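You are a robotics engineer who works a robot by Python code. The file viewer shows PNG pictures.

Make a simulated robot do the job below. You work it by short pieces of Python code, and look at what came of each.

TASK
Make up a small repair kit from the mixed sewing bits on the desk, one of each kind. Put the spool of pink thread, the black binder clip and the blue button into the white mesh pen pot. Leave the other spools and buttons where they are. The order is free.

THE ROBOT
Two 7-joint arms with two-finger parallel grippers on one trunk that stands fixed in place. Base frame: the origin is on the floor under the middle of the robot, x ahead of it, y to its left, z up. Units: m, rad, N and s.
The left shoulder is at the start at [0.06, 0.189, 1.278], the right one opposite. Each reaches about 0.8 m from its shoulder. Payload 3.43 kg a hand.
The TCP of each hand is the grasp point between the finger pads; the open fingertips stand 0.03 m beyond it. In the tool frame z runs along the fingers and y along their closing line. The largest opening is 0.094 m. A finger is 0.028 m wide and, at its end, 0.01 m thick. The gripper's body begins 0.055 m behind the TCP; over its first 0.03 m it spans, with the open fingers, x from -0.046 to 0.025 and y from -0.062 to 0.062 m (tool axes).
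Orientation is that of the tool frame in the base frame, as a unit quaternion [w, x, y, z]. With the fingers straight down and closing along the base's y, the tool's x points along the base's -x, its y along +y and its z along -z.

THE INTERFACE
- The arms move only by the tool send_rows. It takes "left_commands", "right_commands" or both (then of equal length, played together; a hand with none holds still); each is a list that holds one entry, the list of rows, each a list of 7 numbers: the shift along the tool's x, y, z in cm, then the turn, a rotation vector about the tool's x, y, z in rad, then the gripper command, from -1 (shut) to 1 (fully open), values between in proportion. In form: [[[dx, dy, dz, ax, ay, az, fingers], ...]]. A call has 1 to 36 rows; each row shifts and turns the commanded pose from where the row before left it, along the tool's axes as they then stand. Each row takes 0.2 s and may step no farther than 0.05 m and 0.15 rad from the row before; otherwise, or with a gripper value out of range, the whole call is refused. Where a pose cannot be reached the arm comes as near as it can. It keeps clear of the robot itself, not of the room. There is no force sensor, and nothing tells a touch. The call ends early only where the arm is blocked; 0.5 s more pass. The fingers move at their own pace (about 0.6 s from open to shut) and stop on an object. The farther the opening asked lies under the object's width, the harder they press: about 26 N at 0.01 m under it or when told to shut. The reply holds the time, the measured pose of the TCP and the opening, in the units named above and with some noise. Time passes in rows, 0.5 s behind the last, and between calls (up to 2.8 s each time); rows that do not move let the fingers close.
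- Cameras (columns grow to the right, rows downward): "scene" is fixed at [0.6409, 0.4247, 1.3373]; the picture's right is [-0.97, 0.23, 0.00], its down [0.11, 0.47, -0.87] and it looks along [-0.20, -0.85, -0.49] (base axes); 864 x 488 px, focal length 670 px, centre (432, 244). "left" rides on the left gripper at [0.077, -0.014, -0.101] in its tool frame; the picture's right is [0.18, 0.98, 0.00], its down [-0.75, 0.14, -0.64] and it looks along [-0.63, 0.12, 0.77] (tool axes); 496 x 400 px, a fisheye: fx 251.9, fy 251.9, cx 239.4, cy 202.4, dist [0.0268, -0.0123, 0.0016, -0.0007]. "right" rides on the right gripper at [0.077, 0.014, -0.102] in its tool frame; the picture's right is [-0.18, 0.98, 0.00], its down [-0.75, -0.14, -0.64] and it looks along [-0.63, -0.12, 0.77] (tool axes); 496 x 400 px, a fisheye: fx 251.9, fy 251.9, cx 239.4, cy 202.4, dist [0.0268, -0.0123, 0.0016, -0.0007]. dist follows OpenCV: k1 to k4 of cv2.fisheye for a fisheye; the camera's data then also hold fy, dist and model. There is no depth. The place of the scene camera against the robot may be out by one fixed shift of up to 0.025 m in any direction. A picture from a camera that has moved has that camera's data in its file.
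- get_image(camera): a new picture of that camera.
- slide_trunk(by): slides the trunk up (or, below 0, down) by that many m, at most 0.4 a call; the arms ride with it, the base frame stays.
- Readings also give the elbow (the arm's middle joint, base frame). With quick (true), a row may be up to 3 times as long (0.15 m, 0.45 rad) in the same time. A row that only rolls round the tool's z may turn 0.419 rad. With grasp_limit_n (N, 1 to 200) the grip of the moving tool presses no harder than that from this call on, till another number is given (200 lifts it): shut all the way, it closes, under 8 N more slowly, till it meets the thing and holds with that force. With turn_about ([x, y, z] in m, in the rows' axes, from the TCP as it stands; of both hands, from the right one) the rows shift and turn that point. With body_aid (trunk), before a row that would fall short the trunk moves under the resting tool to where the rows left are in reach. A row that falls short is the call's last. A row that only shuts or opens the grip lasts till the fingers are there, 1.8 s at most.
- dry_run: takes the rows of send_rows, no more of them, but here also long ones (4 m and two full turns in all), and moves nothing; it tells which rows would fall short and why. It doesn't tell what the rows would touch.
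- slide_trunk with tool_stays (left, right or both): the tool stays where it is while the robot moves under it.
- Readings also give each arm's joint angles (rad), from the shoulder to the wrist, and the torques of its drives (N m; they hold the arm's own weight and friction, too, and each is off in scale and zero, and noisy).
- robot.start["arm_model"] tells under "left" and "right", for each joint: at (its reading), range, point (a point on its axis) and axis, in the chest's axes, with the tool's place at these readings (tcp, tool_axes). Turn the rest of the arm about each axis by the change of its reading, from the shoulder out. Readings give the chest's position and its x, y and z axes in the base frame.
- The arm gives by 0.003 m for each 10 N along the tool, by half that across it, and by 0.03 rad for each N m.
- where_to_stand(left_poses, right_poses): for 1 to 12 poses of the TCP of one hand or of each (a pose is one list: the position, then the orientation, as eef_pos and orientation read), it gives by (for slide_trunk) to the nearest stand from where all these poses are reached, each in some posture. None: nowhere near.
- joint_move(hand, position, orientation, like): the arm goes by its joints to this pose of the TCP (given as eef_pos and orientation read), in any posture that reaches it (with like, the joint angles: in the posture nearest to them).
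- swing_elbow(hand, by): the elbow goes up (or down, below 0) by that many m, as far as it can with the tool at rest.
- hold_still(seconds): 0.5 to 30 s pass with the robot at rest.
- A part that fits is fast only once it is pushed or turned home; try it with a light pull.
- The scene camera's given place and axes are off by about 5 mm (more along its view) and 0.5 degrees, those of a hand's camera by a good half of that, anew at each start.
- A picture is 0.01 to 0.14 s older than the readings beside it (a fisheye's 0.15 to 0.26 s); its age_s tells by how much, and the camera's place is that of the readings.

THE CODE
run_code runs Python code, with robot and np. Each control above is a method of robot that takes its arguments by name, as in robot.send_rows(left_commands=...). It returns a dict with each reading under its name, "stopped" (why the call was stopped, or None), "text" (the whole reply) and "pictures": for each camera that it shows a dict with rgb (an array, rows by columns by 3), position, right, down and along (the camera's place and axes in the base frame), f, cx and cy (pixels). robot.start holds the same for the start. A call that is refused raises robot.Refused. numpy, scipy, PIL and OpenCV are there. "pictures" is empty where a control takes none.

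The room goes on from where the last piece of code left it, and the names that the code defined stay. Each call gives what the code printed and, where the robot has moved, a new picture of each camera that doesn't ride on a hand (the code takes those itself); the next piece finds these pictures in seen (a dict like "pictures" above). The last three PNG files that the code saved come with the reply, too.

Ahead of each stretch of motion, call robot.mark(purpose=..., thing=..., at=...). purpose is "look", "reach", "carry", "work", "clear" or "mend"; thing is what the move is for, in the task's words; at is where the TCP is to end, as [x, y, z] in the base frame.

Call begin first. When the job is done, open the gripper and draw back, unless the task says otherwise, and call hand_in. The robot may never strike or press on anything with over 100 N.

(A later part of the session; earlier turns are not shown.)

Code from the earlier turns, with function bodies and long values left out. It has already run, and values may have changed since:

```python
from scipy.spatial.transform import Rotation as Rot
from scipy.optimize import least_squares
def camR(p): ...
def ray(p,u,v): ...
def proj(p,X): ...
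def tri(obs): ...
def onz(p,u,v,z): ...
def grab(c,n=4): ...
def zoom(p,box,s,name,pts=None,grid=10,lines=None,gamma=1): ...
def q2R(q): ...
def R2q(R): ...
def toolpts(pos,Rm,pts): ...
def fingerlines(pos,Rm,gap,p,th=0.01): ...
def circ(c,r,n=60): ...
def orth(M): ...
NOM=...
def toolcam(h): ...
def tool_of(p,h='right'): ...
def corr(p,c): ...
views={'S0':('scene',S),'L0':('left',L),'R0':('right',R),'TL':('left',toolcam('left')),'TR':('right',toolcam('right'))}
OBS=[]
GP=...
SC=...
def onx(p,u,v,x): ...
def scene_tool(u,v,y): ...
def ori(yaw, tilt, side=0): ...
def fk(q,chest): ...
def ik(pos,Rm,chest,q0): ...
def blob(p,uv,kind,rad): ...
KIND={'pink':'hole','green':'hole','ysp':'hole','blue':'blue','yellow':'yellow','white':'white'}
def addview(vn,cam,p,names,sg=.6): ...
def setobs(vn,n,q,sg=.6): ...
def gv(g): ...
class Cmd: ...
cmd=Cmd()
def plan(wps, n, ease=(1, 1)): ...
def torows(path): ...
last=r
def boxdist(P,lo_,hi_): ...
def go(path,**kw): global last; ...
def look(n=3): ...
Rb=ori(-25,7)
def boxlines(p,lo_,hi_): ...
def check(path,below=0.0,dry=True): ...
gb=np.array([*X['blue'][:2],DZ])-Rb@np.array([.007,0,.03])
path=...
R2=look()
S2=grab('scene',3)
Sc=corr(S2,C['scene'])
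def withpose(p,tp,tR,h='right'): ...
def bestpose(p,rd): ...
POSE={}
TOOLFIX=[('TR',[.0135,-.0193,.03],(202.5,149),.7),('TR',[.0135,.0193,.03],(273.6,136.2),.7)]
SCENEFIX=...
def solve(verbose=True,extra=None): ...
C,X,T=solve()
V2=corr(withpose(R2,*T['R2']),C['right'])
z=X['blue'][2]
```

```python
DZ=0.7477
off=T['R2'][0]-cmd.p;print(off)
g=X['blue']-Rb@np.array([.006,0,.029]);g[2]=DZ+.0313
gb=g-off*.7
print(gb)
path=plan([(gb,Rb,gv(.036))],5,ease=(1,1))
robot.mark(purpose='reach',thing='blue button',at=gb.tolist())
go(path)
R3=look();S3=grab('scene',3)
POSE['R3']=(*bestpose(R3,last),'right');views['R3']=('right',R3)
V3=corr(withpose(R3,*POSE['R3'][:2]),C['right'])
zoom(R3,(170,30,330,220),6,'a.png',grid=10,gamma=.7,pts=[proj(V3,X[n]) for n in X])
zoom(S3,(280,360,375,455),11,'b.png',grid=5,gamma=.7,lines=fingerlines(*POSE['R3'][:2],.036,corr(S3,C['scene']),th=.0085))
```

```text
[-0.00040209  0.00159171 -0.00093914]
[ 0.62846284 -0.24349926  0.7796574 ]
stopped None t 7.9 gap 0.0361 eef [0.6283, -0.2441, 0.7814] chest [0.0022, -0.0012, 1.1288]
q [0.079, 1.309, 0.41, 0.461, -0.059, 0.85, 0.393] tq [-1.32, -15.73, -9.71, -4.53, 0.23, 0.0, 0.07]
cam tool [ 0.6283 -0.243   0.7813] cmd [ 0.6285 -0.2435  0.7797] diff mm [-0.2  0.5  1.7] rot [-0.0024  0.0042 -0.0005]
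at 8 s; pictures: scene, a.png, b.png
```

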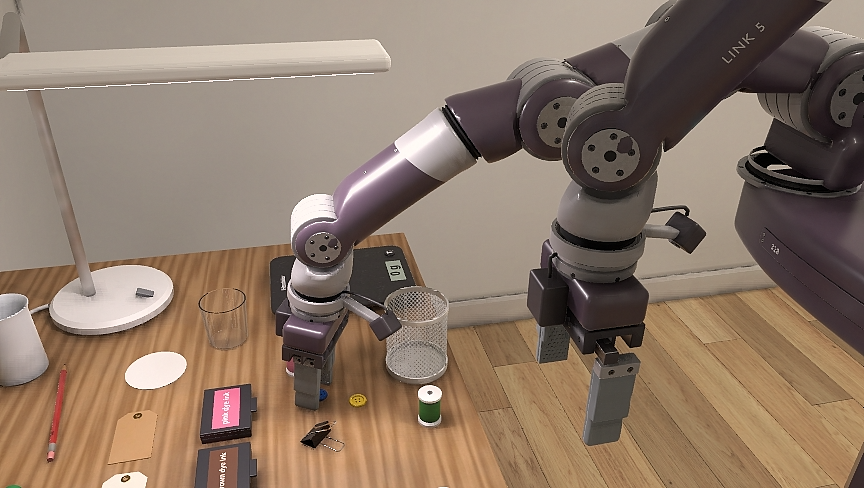

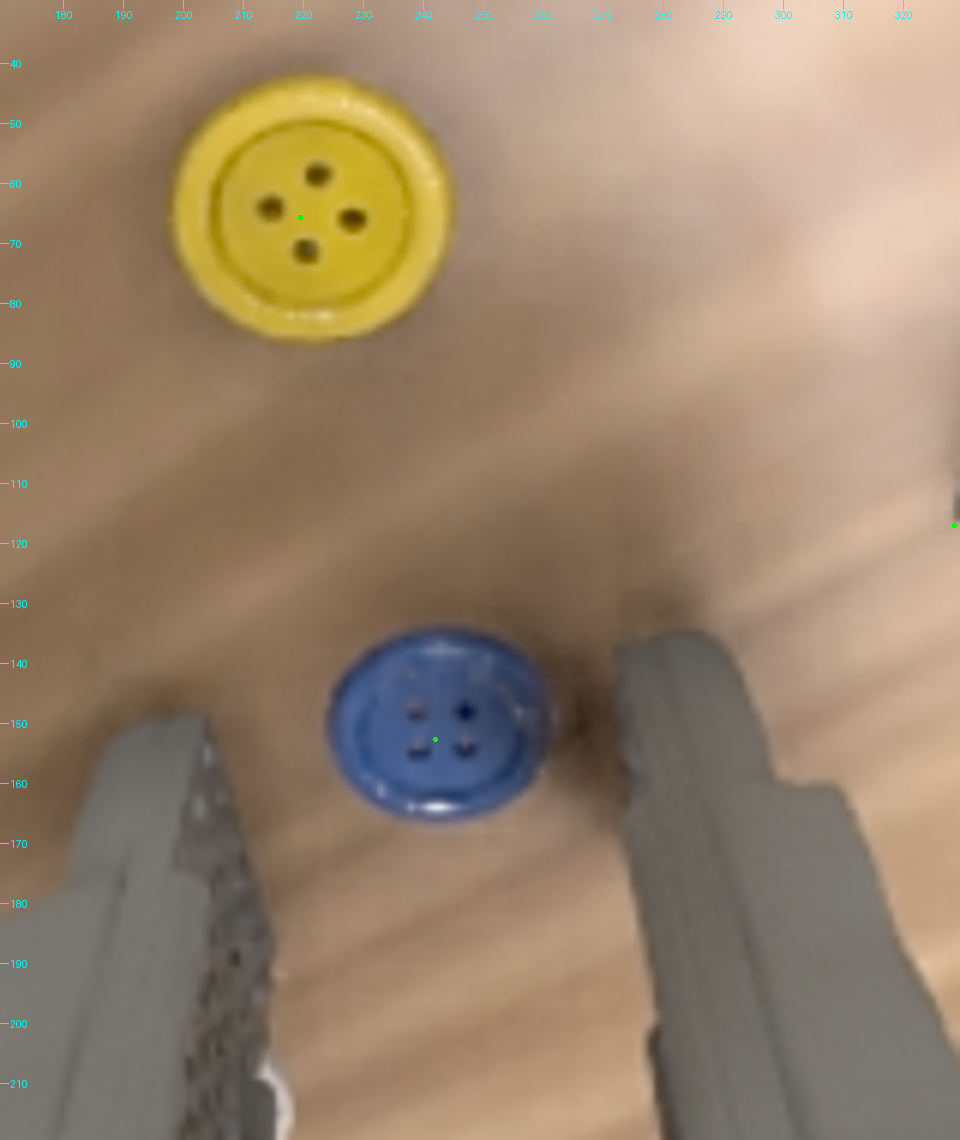

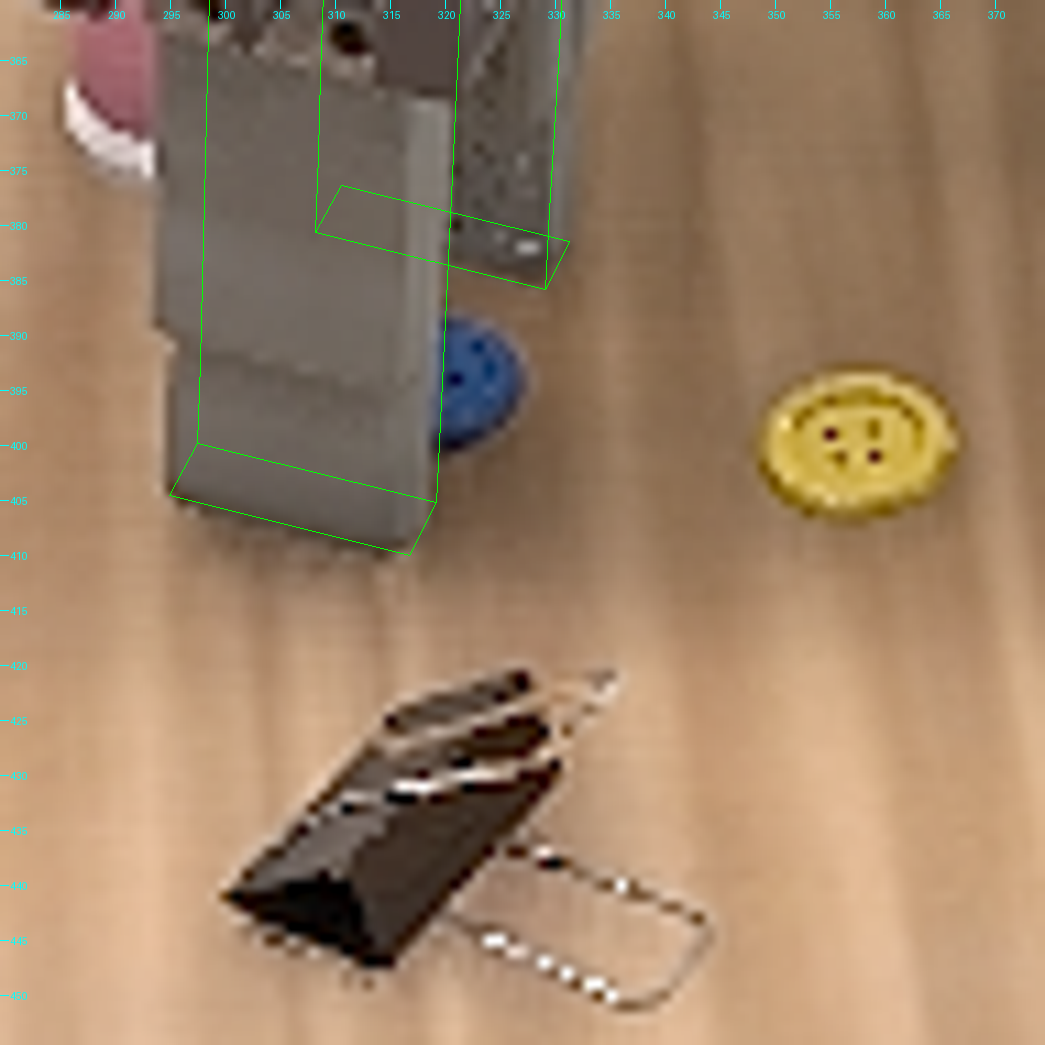

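```python
POSE['R3']=((np.array(last['right_eef_pos'])+tool_of(R3)[0])/2,POSE['R3'][1],'right')
setobs('R3','blue',(243.1,151.3),.4);setobs('R3','yellow',(221.3,65),.4)
SCENEFIX+=[('R3',[.0135,-.0183,.03],(329,385.5),.8),('R3',[0,.0255,.0295],(305,407.8),.8)]
C,X,T=solve()
print('blue in tool',T['R3'][1].T@(X['blue']-T['R3'][0]))
print(toolpts(*T['R3'],[[.0135,.018,.03],[.0135,-.018,.03],[.006,0,.03]]))
```

```text
cost 36.5 91 maxres 1.9 104 191
scene [ 0.0038  0.0037  0.0215 -0.0021 -0.0036 -0.0071]
left [ 0.0001 -0.0012 -0.0023 -0.0007 -0.0012  0.0029]
right [-0.002  -0.0022  0.0087 -0.0016  0.002   0.0004]
L0 [0.4141 0.0096 1.107 ] [ 0.0002  0.      0.0001 -0.     -0.0004  0.0002]
L1 [0.4149 0.0089 0.958 ] [ 0.0001 -0.0004  0.0007 -0.001  -0.0005 -0.0001]
R0 [ 0.37   -0.35    1.0652] [-0.0001 -0.     -0.0005 -0.0004  0.0006 -0.0001]
R1 [ 0.3702 -0.3501  0.9155] [ 0.      0.0002  0.0003  0.0005 -0.0002  0.    ]
R2 [ 0.6264 -0.2396  0.8105] [-0.0002  0.0007 -0.0004  0.0002  0.     -0.0005]
R3 [ 0.6283 -0.244   0.7812] [-0.     -0.0005 -0.0002 -0.0002  0.      0.0002]
blue [ 0.6254 -0.2408  0.7511] [0.0008 0.0007 0.0009]
cb0 [ 0.6163 -0.1773  0.7522] [0.0009 0.0008 0.0013]
cb1 [ 0.6365 -0.1536  0.7513] [0.001  0.0009 0.0013]
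ch [ 0.6068 -0.1482  0.7501] [0.0009 0.0009 0.0013]
cm0 [ 0.6334 -0.1906  0.7495] [0.001  0.0009 0.0013]
cm1 [ 0.6524 -0.167   0.7516] [0.001  0.0009 0.0013]
ct0 [ 0.6194 -0.1801  0.7639] [0.0009 0.0008 0.0013]
ct1 [ 0.6396 -0.1554  0.7637] [0.001  0.0009 0.0012]
green [ 0.5002 -0.1703  0.7919] [0.0007 0.0008 0.001 ]
pink [ 0.6492 -0.2957  0.792 ] [0.001 0.001 0.001]
white [ 0.6104 -0.0218  0.7513] [0.0013 0.001  0.0011]
yellow [ 0.5798 -0.2209  0.751 ] [0.0007 0.0007 0.001 ]
ysp [ 0.5203 -0.0215  0.7919] [0.001  0.0008 0.0011]
blue in tool [0.0074985  0.00177407 0.02945105]
[[ 0.62693487 -0.22362005  0.74973853]
 [ 0.6117442  -0.25625793  0.74984833]
 [ 0.62609148 -0.24307854  0.75069035]]
at 8 s; pictures: none, as the robot has not moved
```

```python
p1=cmd.p+np.array([0,0,-.0009])
go([(p1,Rb,gv(.030)),(p1,Rb,gv(.022)),(p1,Rb,gv(.012)),(p1,Rb,gv(.008))])
R4=look();S4=grab('scene',3)
zoom(R4,(170,30,330,220),6,'a.png',grid=10,gamma=.7)
zoom(S4,(280,360,375,455),11,'b.png',grid=5,gamma=.7)
```

```text
stopped None t 9.4 gap 0.0206 eef [0.6284, -0.244, 0.7814] chest [0.0023, -0.001, 1.1287]
q [0.08, 1.3, 0.419, 0.466, -0.058, 0.84, 0.391] tq [0.11, -15.55, -8.37, -3.2, -0.06, -0.06, 0.05]
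cam tool [ 0.6287 -0.2421  0.7813] cmd [ 0.6285 -0.2435  0.7788] diff mm [0.2 1.4 2.5] rot [-0.0004 -0.0021  0.0003]
at 9 s; pictures: scene, a.png, b.png
```

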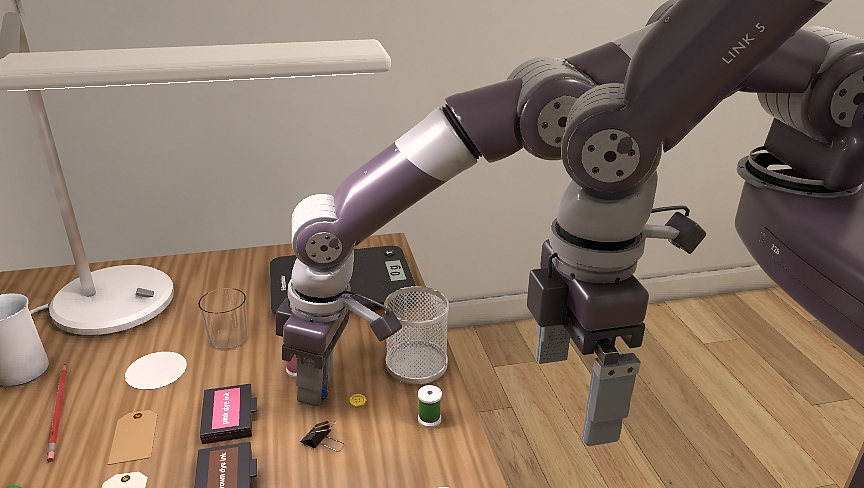

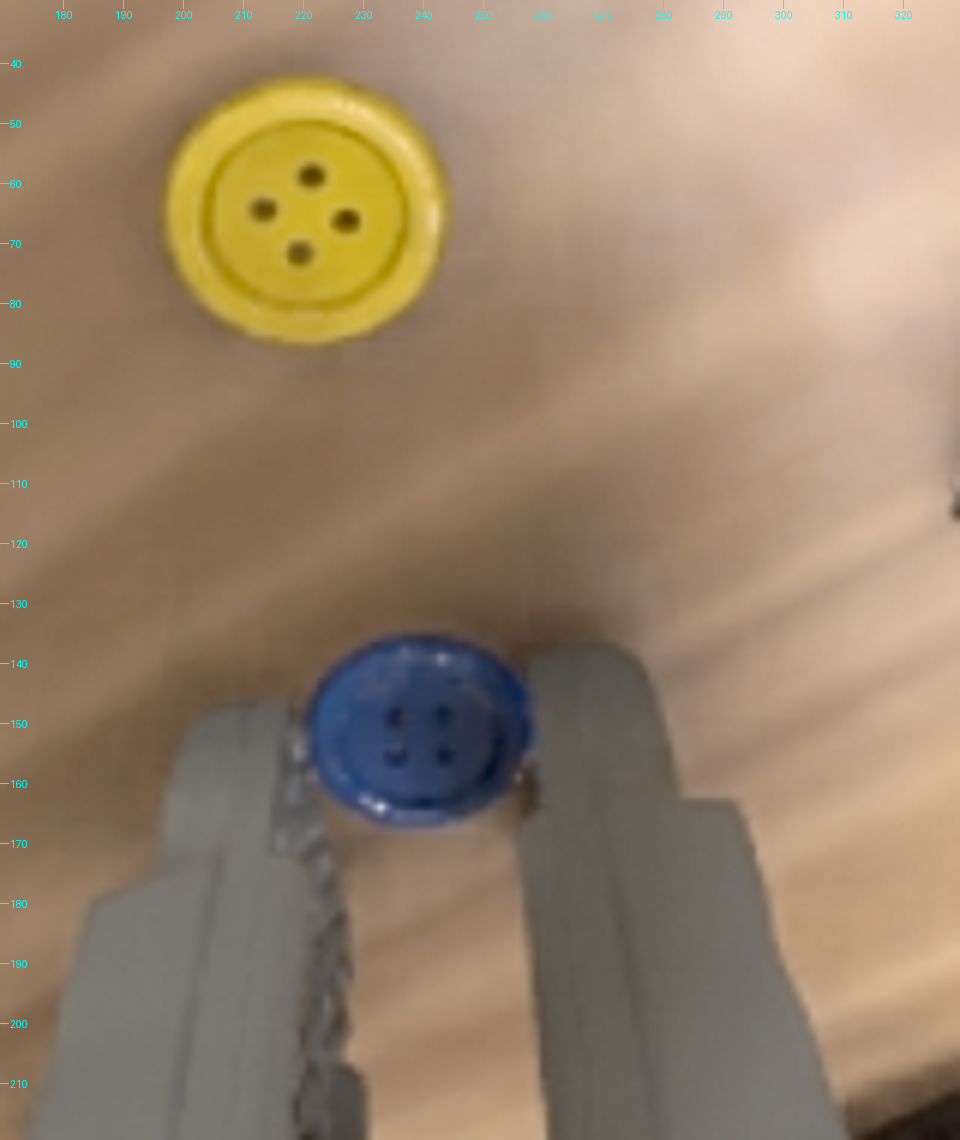

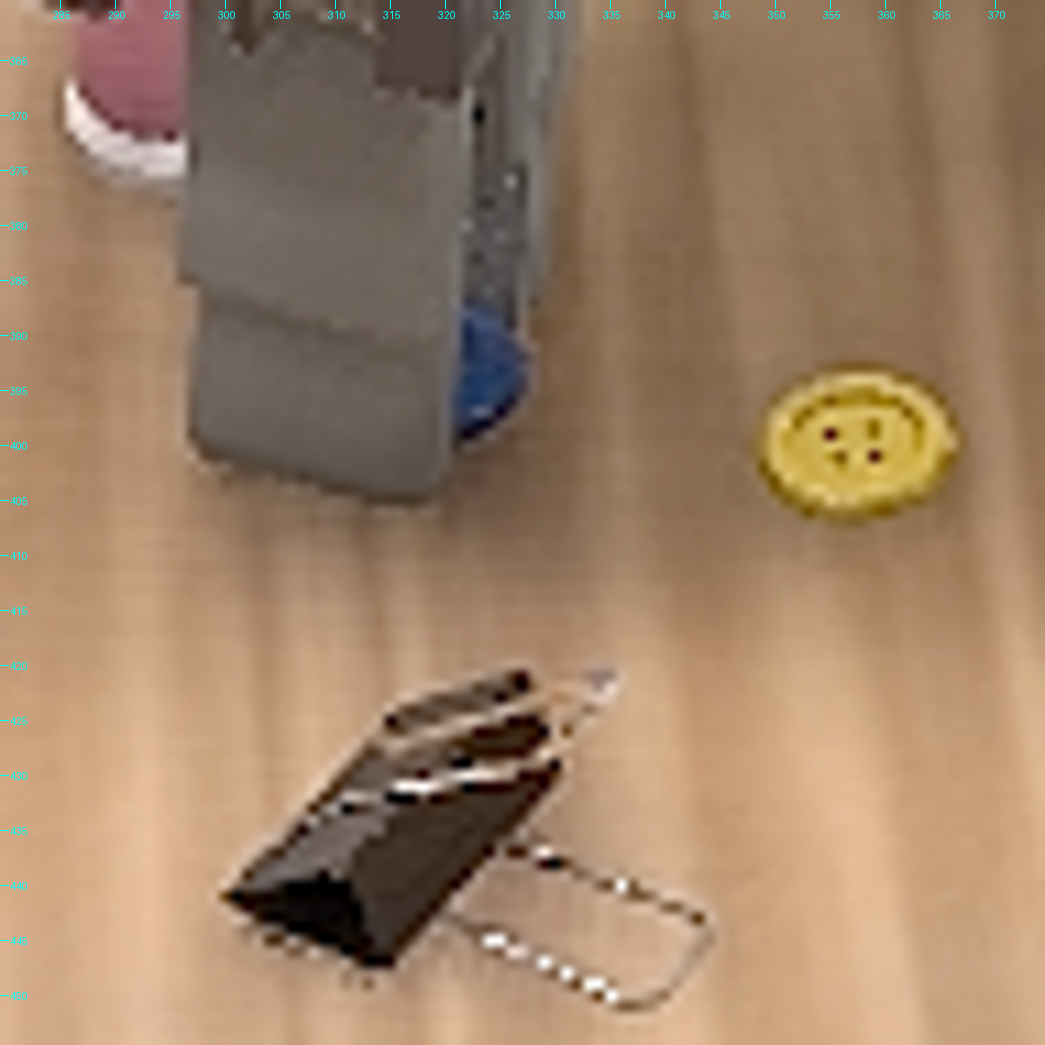

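```python
DZ=0.7497
def cam(vn):
    c,p=views[vn];return corr(withpose(p,*T[vn],c) if vn in T else p,C[c])
from scipy.ndimage import map_coordinates
def rimscore(par,vs):
    s=0
    for vn,sel in vs:
        p=cam(vn);g=p['rgb'].astype(float).min(2);uv=proj(p,circ(par[:3],par[3],90))
        m=sel(uv)&(uv[:,0]>1)
        s+=map_coordinates(g,[uv[m,1],uv[m,0]],order=1).mean()
    return -s
from scipy.optimize import minimize
vs=[('S0',lambda uv:np.ones(len(uv),bool)),('L0',lambda uv:np.ones(len(uv),bool)),('R0',lambda uv:uv[:,0]<321),('L1',lambda uv:np.ones(len(uv),bool))]
best=min((minimize(lambda x:rimscore(x/1000,vs),np.array([495,-275,z,40.]),method='Nelder-Mead',options={'initial_simplex':np.array([495,-275,z,40.])+np.r_[np.zeros((1,4)),2*np.eye(4)]}) for z in(840,843,846,849)),key=lambda o:o.fun)
par=best.x/1000;print(par)
for vn,box,nm in [('S0',(375,275,460,392),'a.png'),('R0',(265,105,335,190),'b.png'),('L1',(0,95,80,195),'c.png')]:
    p=cam(vn);zoom(p,box,9,nm,lines=[proj(p,circ(par[:3],par[3])),proj(p,circ([par[0],par[1],DZ],par[3]+.0005))])
```

```text
[ 0.49429014 -0.27443026  0.84571211  0.03909   ]
at 9 s; pictures: a.png, b.png, c.png
```

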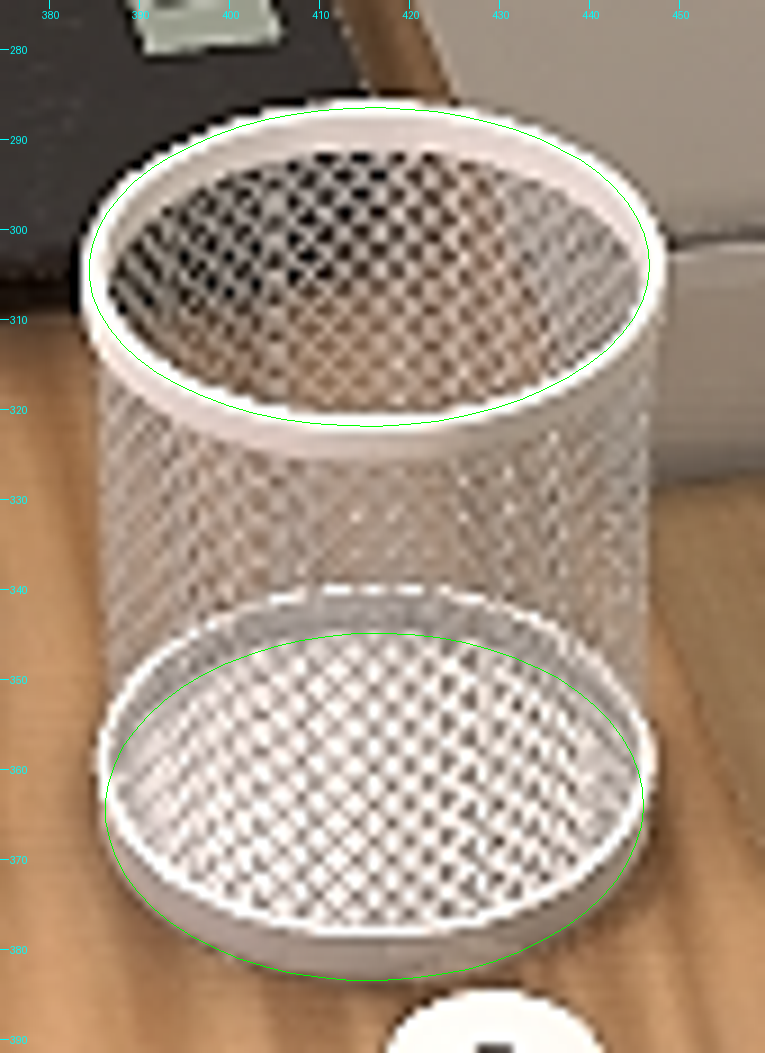

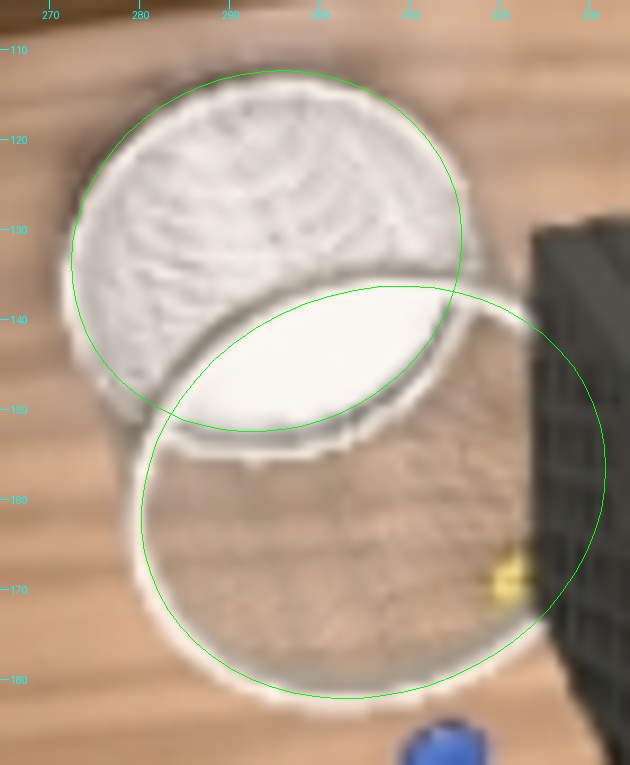

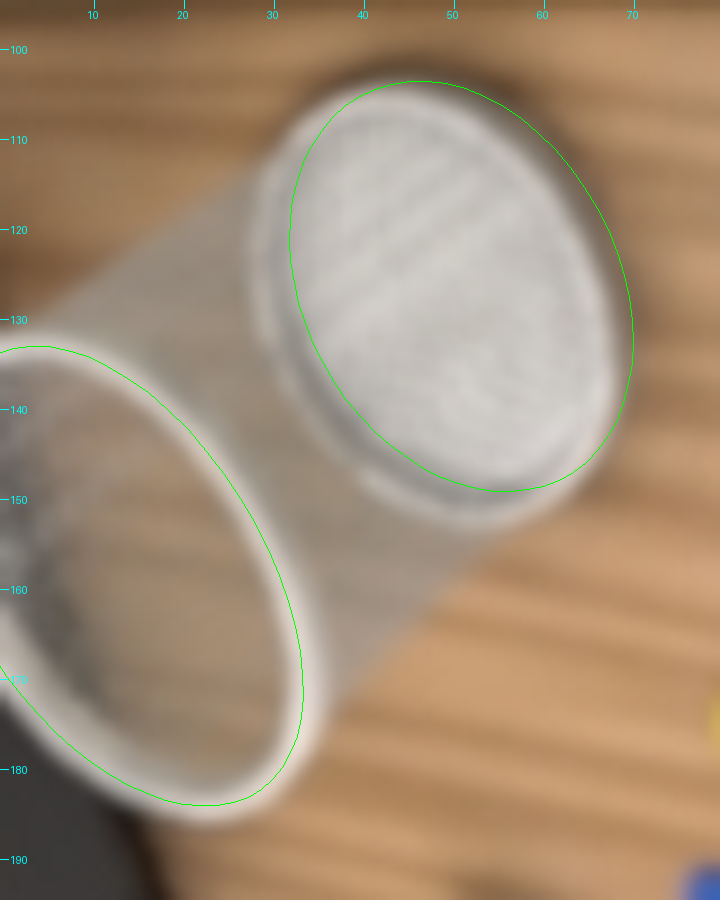

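```python
POT=par[:2].copy();RIM=.8465;HELD=.0206;LOAD=[[.018,0,.031]]
G=cmd.g;Rp=ori(-28,0)
path=plan([(cmd.p+[-.004,0,.03],Rb,G),([.602,-.250,.856],ori(-25,10),G),([.558,-.261,.892],ori(-26,9),G),([.515,-.270,.896],ori(-27,3),G),([*POT,.885],Rp,G)],14)
check(path)
```

```text
x y z ikerr lamp pot q6 q4
[[ 0.628 -0.243  0.783  0.     0.07   0.038  0.848  0.461]
 [ 0.627 -0.243  0.795  0.     0.06   0.037  0.846  0.49 ]
 [ 0.624 -0.244  0.812  0.     0.048  0.038  0.839  0.536]
 [ 0.617 -0.245  0.83   0.     0.036  0.043  0.794  0.61 ]
 [ 0.608 -0.248  0.847  0.     0.027  0.049  0.735  0.693]
 [ 0.598 -0.251  0.862  0.     0.022  0.041  0.708  0.761]
 [ 0.584 -0.255  0.876  0.     0.017  0.031  0.694  0.831]
 [ 0.569 -0.258  0.888  0.     0.016  0.018  0.678  0.901]
 [ 0.552 -0.262  0.893  0.     0.021  0.015  0.662  0.962]
 [ 0.533 -0.266  0.895  0.     0.027  0.018  0.683  1.008]
 [ 0.517 -0.27   0.896  0.     0.033  0.019  0.712  1.043]
 [ 0.504 -0.272  0.892  0.     0.041  0.016  0.72   1.065]
 [ 0.497 -0.274  0.887  0.     0.048  0.015  0.719  1.075]
 [ 0.494 -0.274  0.885  0.     0.05   0.016  0.719  1.078]]
maxstep 2.024226648436455 0.04904541407290964
every row is in reach
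at 9 s; pictures: scene
```

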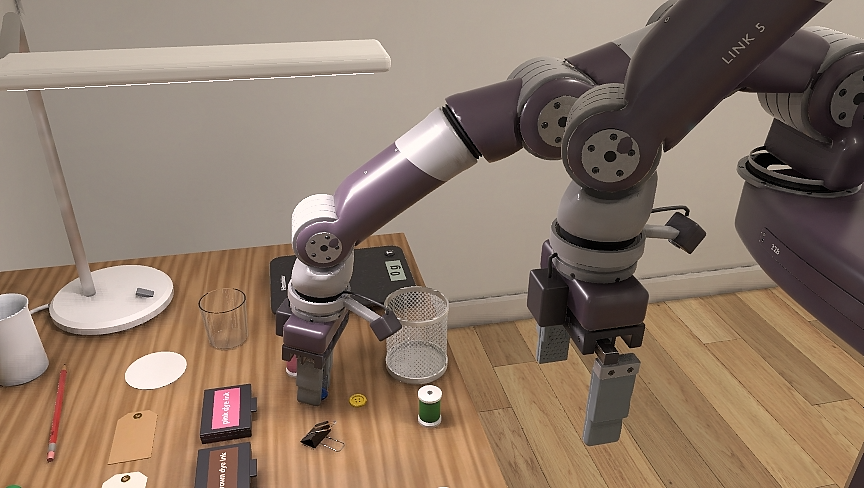

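```python
Rp=ori(-25,0)
path=plan([(cmd.p+[-.004,-.001,.03],Rb,G),([.600,-.258,.856],ori(-25,11),G),([.555,-.273,.892],ori(-25,11),G),([.515,-.275,.896],ori(-25,4),G),([*POT,.885],Rp,G)],13)
check(path,dry=False)
robot.mark(purpose='carry',thing='blue button',at=[*POT,.80])
go(path)
R5=look();S5=grab('scene',3)
POSE['R5']=(*bestpose(R5,last),'right');views['R5']=('right',R5)
V=corr(withpose(R5,*POSE['R5'][:2]),C['right'])
zoom(R5,(90,30,420,270),4,'a.png',grid=20,pts=[proj(V,X[n]) for n in X],lines=[proj(V,circ(par[:3],par[3])),proj(V,circ([*POT,DZ],par[3]))])
zoom(S5,(360,220,480,400),6,'b.png',grid=10,lines=fingerlines(*POSE['R5'][:2],.0206,corr(S5,C['scene']),th=.0085))
```

```text
x y z ikerr lamp pot q6 q4
[[ 0.628 -0.244  0.784  0.     0.069  0.038  0.848  0.462]
 [ 0.627 -0.244  0.797  0.     0.058  0.037  0.845  0.496]
 [ 0.623 -0.245  0.816  0.     0.045  0.039  0.832  0.55 ]
 [ 0.615 -0.25   0.834  0.     0.034  0.045  0.762  0.639]
 [ 0.604 -0.256  0.851  0.     0.028  0.045  0.693  0.729]
 [ 0.592 -0.262  0.866  0.     0.023  0.036  0.67   0.799]
 [ 0.576 -0.268  0.881  0.     0.021  0.024  0.647  0.875]
 [ 0.559 -0.272  0.891  0.     0.025  0.015  0.617  0.952]
 [ 0.54  -0.274  0.894  0.     0.032  0.015  0.616  1.012]
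 [ 0.52  -0.275  0.896  0.     0.036  0.019  0.676  1.045]
 [ 0.506 -0.275  0.893  0.     0.042  0.018  0.705  1.067]
 [ 0.497 -0.275  0.887  0.     0.048  0.015  0.716  1.076]
 [ 0.494 -0.274  0.885  0.     0.05   0.016  0.719  1.078]]
maxstep 2.20470977188705 0.07372179788350264
stopped None t 12.3 gap 0.0206 eef [0.4947, -0.2739, 0.8823] chest [0.0023, -0.0014, 1.1287]
q [0.19, 0.492, 0.85, 1.086, -0.005, 0.716, 0.248] tq [-0.25, -12.8, -10.46, -4.26, -0.1, 0.19, 0.08]
cam tool [ 0.4938 -0.2713  0.8845] cmd [ 0.4943 -0.2744  0.885 ] diff mm [-0.4  3.1 -0.5] rot [-0.0022  0.0051  0.001 ]
at 12 s; pictures: scene, a.png, b.png
```

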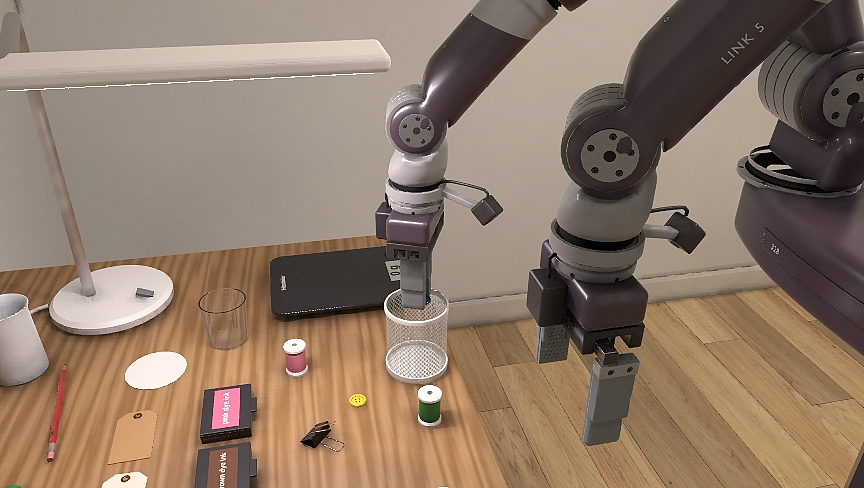

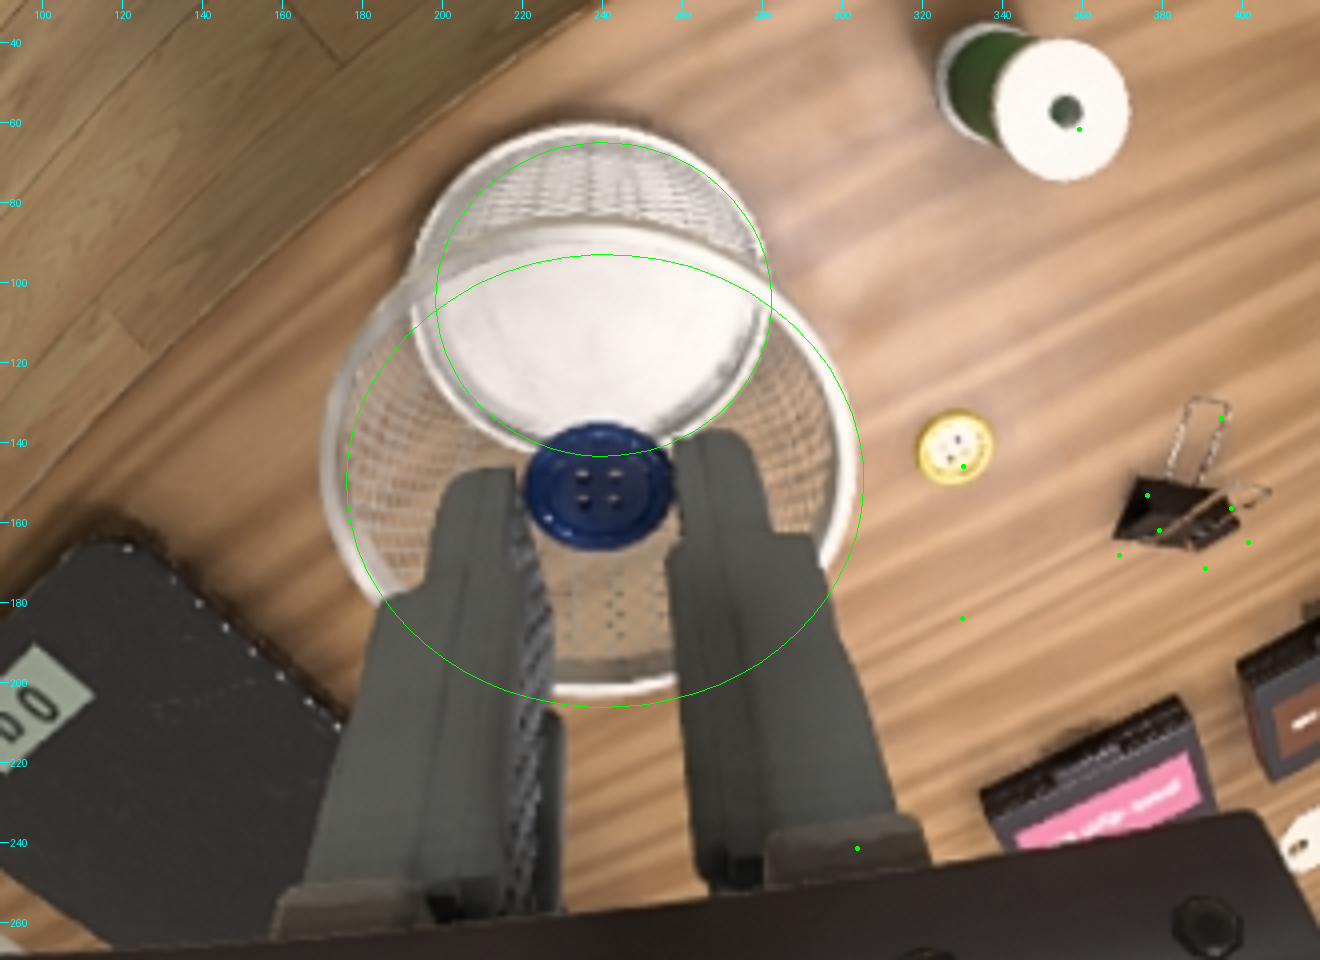

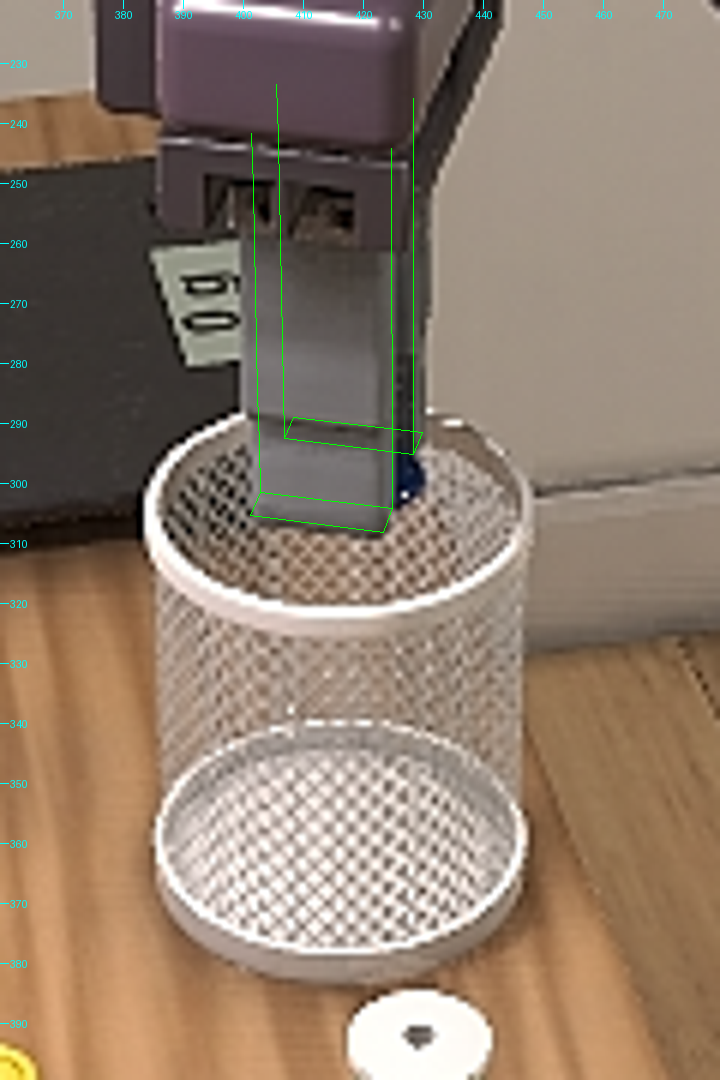

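```python
print(last['right_orientation'],Rot.from_matrix(q2R(last['right_orientation'])@cmd.R.T).as_rotvec())
f_=fk(np.array(last['right_joint angles']),np.array(last['chest position']));print(f_[0],Rot.from_matrix(f_[1]@cmd.R.T).as_rotvec())
for n,q in {'green':(355.9,57.2),'yellow':(328.1,141.3),'cm0':(367.7,164.3),'cb0':(373.8,148.6),'cm1':(388.3,167.3),'ch':(391.7,129.4)}.items(): setobs('R5',n,q,.5 if n in KIND else .8)
def edgepts(p,c,r,angs,w=5):
    # brightest radial point near a projected circle
    out=[];g=p['rgb'].astype(float).min(2)
    for a in np.radians(angs):
        rs=np.linspace(r-w/1000,r+w/1000,41);uv=proj(p,np.c_[c[0]+rs*np.cos(a),c[1]+rs*np.sin(a),np.full(41,c[2])])
        v=map_coordinates(g,[uv[:,1],uv[:,0]],order=1);m=np.clip(v-(v.max()*.8+v.min()*.2),0,None);out.append((uv*m[:,None]).sum(0)/m.sum())
    return np.array(out)
C,X,T=solve()
V=cam('R5')
zoom(R5,(150,50,330,220),7,'a.png',grid=10,lines=[proj(V,circ(par[:3],par[3])),proj(V,circ([*POT,DZ],par[3]))])
```

```text
[-0.002, 0.215, 0.977, -0.001] [-0.00108642  0.00433642  0.00311454]
[ 0.4930151  -0.27306889  0.88540712] [-0.00374871  0.00159794  0.00201492]
cost 57.9 103 maxres 2.6 57 209
scene [ 0.003   0.0047  0.021  -0.001  -0.0021 -0.009 ]
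left [ 0.0002 -0.0012 -0.0026  0.     -0.0011  0.0037]
right [-0.0021 -0.0023  0.0083 -0.0024  0.0026  0.001 ]
L0 [0.4139 0.0097 1.107 ] [ 0.0001  0.0001 -0.      0.0001 -0.0003  0.0001]
L1 [0.4146 0.009  0.9579] [-0.0001 -0.0003  0.0006 -0.0007 -0.0003 -0.0002]
R0 [ 0.3695 -0.3501  1.0648] [-0.0005 -0.0001 -0.0009 -0.0008  0.0015  0.    ]
R1 [ 0.37   -0.3502  0.9151] [-0.0002  0.0001 -0.     -0.      0.0003  0.0003]
R2 [ 0.6256 -0.2396  0.8097] [-0.0009  0.0007 -0.0011 -0.0001  0.0002 -0.0003]
R3 [ 0.6275 -0.2439  0.7807] [-0.0008 -0.0004 -0.0006 -0.0002  0.0001  0.0003]
R5 [ 0.4969 -0.2735  0.8862] [ 0.0026 -0.0002  0.0022  0.0007 -0.0024 -0.0009]
blue [ 0.6246 -0.2407  0.7506] [0.0008 0.0007 0.0009]
cb0 [ 0.6155 -0.1772  0.7514] [0.0009 0.0007 0.0012]
cb1 [ 0.6357 -0.1534  0.7507] [0.001  0.0009 0.0013]
ch [ 0.606  -0.1482  0.7492] [0.0009 0.0008 0.0012]
cm0 [ 0.6326 -0.1905  0.749 ] [0.0009 0.0008 0.0013]
cm1 [ 0.6517 -0.167   0.7508] [0.001  0.0008 0.0012]
ct0 [ 0.6186 -0.18    0.7633] [0.0009 0.0008 0.0013]
ct1 [ 0.6388 -0.1552  0.7631] [0.001  0.0008 0.0012]
green [ 0.4995 -0.1703  0.7916] [0.0007 0.0006 0.0009]
pink [ 0.6485 -0.2955  0.7917] [0.0009 0.001  0.0009]
white [ 0.61   -0.0216  0.7509] [0.0012 0.001  0.0011]
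yellow [ 0.5789 -0.2207  0.7506] [0.0007 0.0006 0.0009]
ysp [ 0.5198 -0.0212  0.7916] [0.001  0.0008 0.001 ]
at 12 s; pictures: a.png
```

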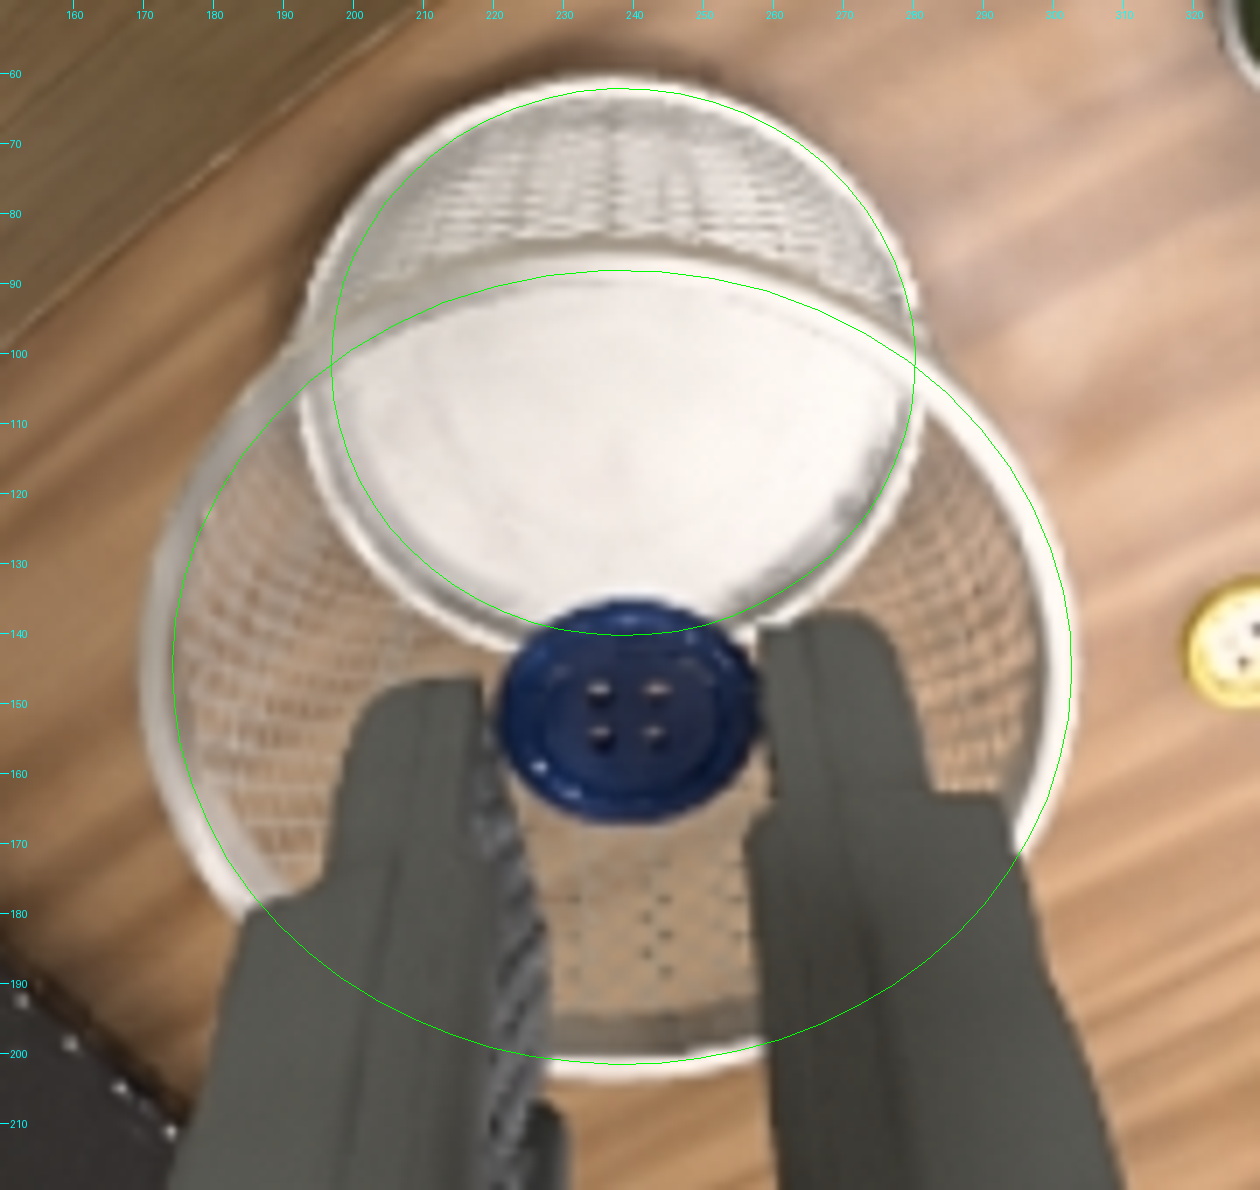

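```python
def fitrim(V,outer,inner,z=None,ro=None):
    def f(x):
        zz=x[4]
        r=[(np.linalg.norm(onz(V,u,v,zz)[:2]-x[:2])-x[2])/.0004 for u,v in outer]+[(np.linalg.norm(onz(V,u,v,zz)[:2]-x[:2])-x[3])/.0004 for u,v in inner]
        r+=[(zz-z)/.001,(x[2]-ro)/.0007]
        return r
    o=least_squares(f,[*POT,.041,.038,z],x_scale=.001);return o.x,o.fun
Sc=cam('S0')
x,e=fitrim(Sc,[(383.5,305),(448.6,303.5),(416,285.3)],[(386.3,305),(445.5,303.5),(416,320.3)],.8457,.041);print(x,e.round(1))
x5,e=fitrim(V,[(169.3,146),(303.8,143),(237,203.8),(184.5,180),(295,170.5),(177.5,117),(289,107.5)],[(174.5,146),(299,143),(238,200),(238,90)],.8457,.041);print(x5,e.round(1))
print('tool',T['R5'][0],'rim centre in tool',T['R5'][1].T@(np.r_[x5[:2],x5[4]]-T['R5'][0]))
```

```text
[ 0.49291738 -0.27518337  0.04091403  0.03720911  0.84568571] [-0.2  0.3 -0.2  0.4 -0.2 -0.2 -0.  -0.1]
[ 0.49357037 -0.27530247  0.04066718  0.03788913  0.84557851] [ 0.9  0.8  1.7 -1.3 -2.3 -0.3  0.3 -0.4  0.3  0.   0.  -0.1 -0.5]
tool [ 0.49691446 -0.27349248  0.88624925] rim centre in tool [ 0.00224636 -0.00302354  0.04067407]
at 12 s; pictures: none, as the robot has not moved
```

```python
POTC=cmd.p[:2]+np.array([-.003,-.0016]);print(POTC)
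path=plan([([*(POTC+[.0008,.0004]),.86],Rp,G),([*POTC,.7975],Rp,G)],7)
robot.mark(purpose='carry',thing='blue button',at=[*POTC,.7975])
go(path)
R6=look();S6=grab('scene',3)
zoom(R6,(60,30,440,290),3,'a.png',grid=20)
zoom(S6,(360,240,480,400),6,'b.png',grid=10)
```

```text
[ 0.49129014 -0.27603026]
stopped None t 14.1 gap 0.0206 eef [0.4925, -0.2757, 0.7966] chest [0.0024, -0.0013, 1.1287]
q [0.197, 0.716, 0.869, 0.981, -0.007, 0.576, 0.243] tq [0.75, -13.58, -9.77, -3.53, 0.02, 0.05, -0.01]
cam tool [ 0.4903 -0.2757  0.798 ] cmd [ 0.4913 -0.276   0.7975] diff mm [-1.   0.3  0.5] rot [-0.0034  0.0034  0.0009]
at 14 s; pictures: scene, a.png, b.png
```

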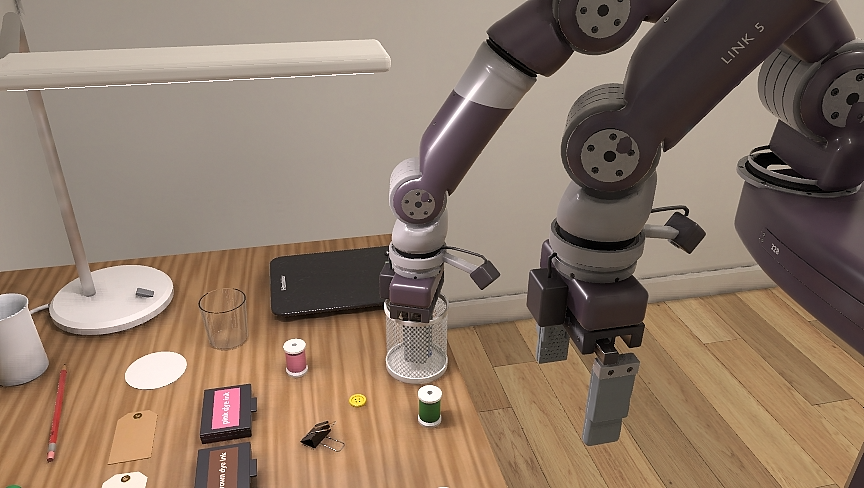

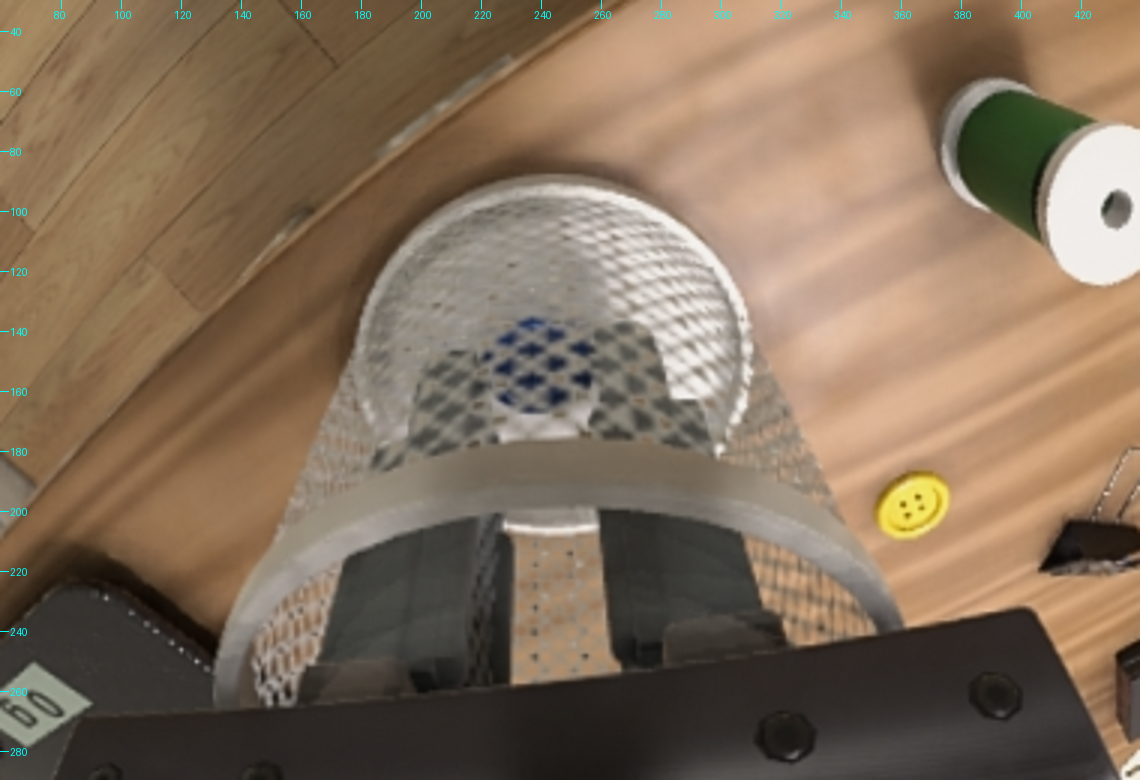

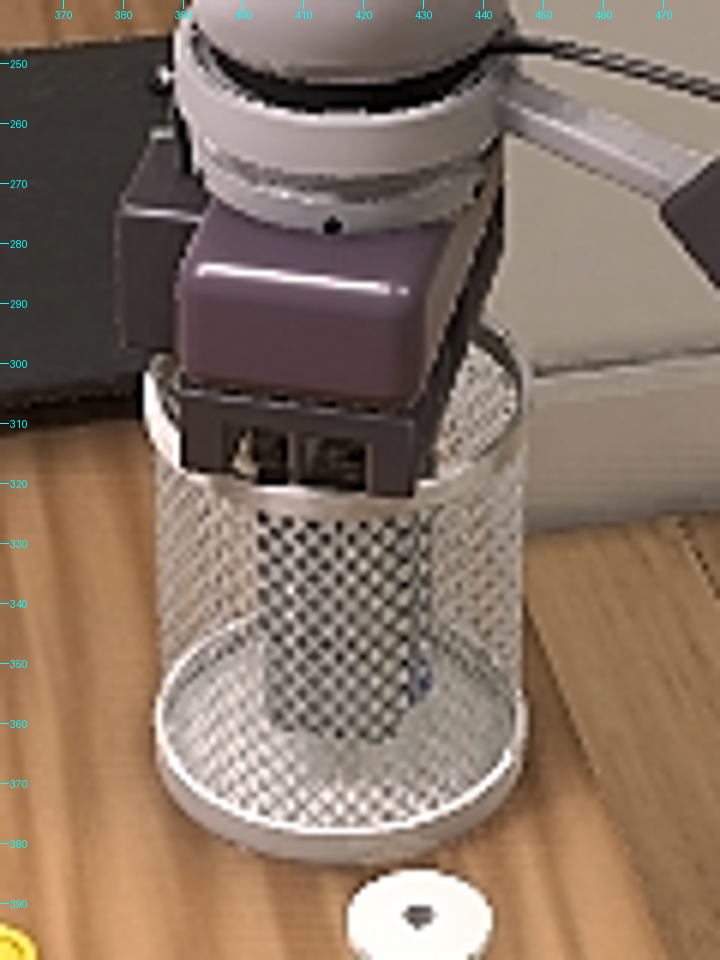

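```python
setobs('R5','ch',(391.7,129.4),.8)
axv=((X['cm1']-X['cm0'])+(X['cb1']-X['cb0'])+(X['ct1']-X['ct0']))/3;print('clip axis',axv,np.linalg.norm(axv),np.degrees(np.arctan2(axv[0],axv[1])))
cyaw=-np.degrees(np.arctan2(axv[0],axv[1]));Rc=ori(cyaw,12)
cc=np.mean([X[k] for k in('cm0','cm1','cb0','cb1')],0);ud=ori(cyaw,0)[:,0]
gc=cc+ud*.0068-Rc@np.array([0,0,.024]);gc[2]=DZ+.0015+.03*np.cos(np.radians(12))+.014*np.sin(np.radians(12));gc+=[.001,0,0];print(gc)
g1=gv(.027)
HELD=None;LOAD=[]
rel=[(cmd.p.copy(),Rp,g1)]*3
g_old=cmd.g;cmd.g=g1
path=plan([([*POTC,.85],Rp,g1),([*(POTC+[.003,.002]),.882],ori(-26,1),g1),([.525,-.255,.893],ori(-30,8),gv(.032)),([.565,-.222,.877],ori(-35,13),gv(.042)),([.605,-.183,.843],ori(-39,13),gv(.048)),(gc+[-.002,.0015,.036],Rc,gv(.048))],17)
cmd.g=g_old
check(path)
```

```text
clip axis [0.01984166 0.02399485 0.00027872] 0.031137147185082648 39.58780921874679
[ 0.62577788 -0.16450052  0.78345519]
x y z ikerr lamp pot q6 q4
[[ 0.491 -0.276  0.801  0.     0.089  0.003  0.58   0.982]
 [ 0.491 -0.276  0.812  0.     0.084  0.004  0.594  1.001]
 [ 0.491 -0.276  0.829  0.     0.078  0.004  0.617  1.027]
 [ 0.491 -0.276  0.849  0.     0.069  0.005  0.647  1.056]
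 [ 0.493 -0.275  0.872  0.     0.058  0.009  0.678  1.086]
 [ 0.498 -0.272  0.886  0.     0.049  0.011  0.674  1.1  ]
 [ 0.518 -0.26   0.892  0.     0.038  0.016  0.621  1.084]
 [ 0.535 -0.248  0.892  0.     0.034  0.018  0.596  1.047]
 [ 0.55  -0.235  0.885  0.     0.032  0.006  0.582  0.995]
 [ 0.565 -0.222  0.877  0.     0.031  0.015  0.596  0.933]
 [ 0.579 -0.209  0.868  0.     0.029  0.031  0.629  0.865]
 [ 0.591 -0.197  0.857  0.     0.03   0.044  0.663  0.796]
 [ 0.603 -0.185  0.845  0.     0.033  0.058  0.695  0.73 ]
 [ 0.612 -0.176  0.835  0.     0.036  0.06   0.726  0.672]
 [ 0.618 -0.169  0.827  0.     0.041  0.064  0.755  0.626]
 [ 0.622 -0.164  0.821  0.     0.044  0.067  0.774  0.595]
 [ 0.624 -0.163  0.819  0.     0.045  0.068  0.781  0.584]]
maxstep 2.377992665157451 0.09076105485315675
every row is in reach
at 14 s; pictures: scene
```

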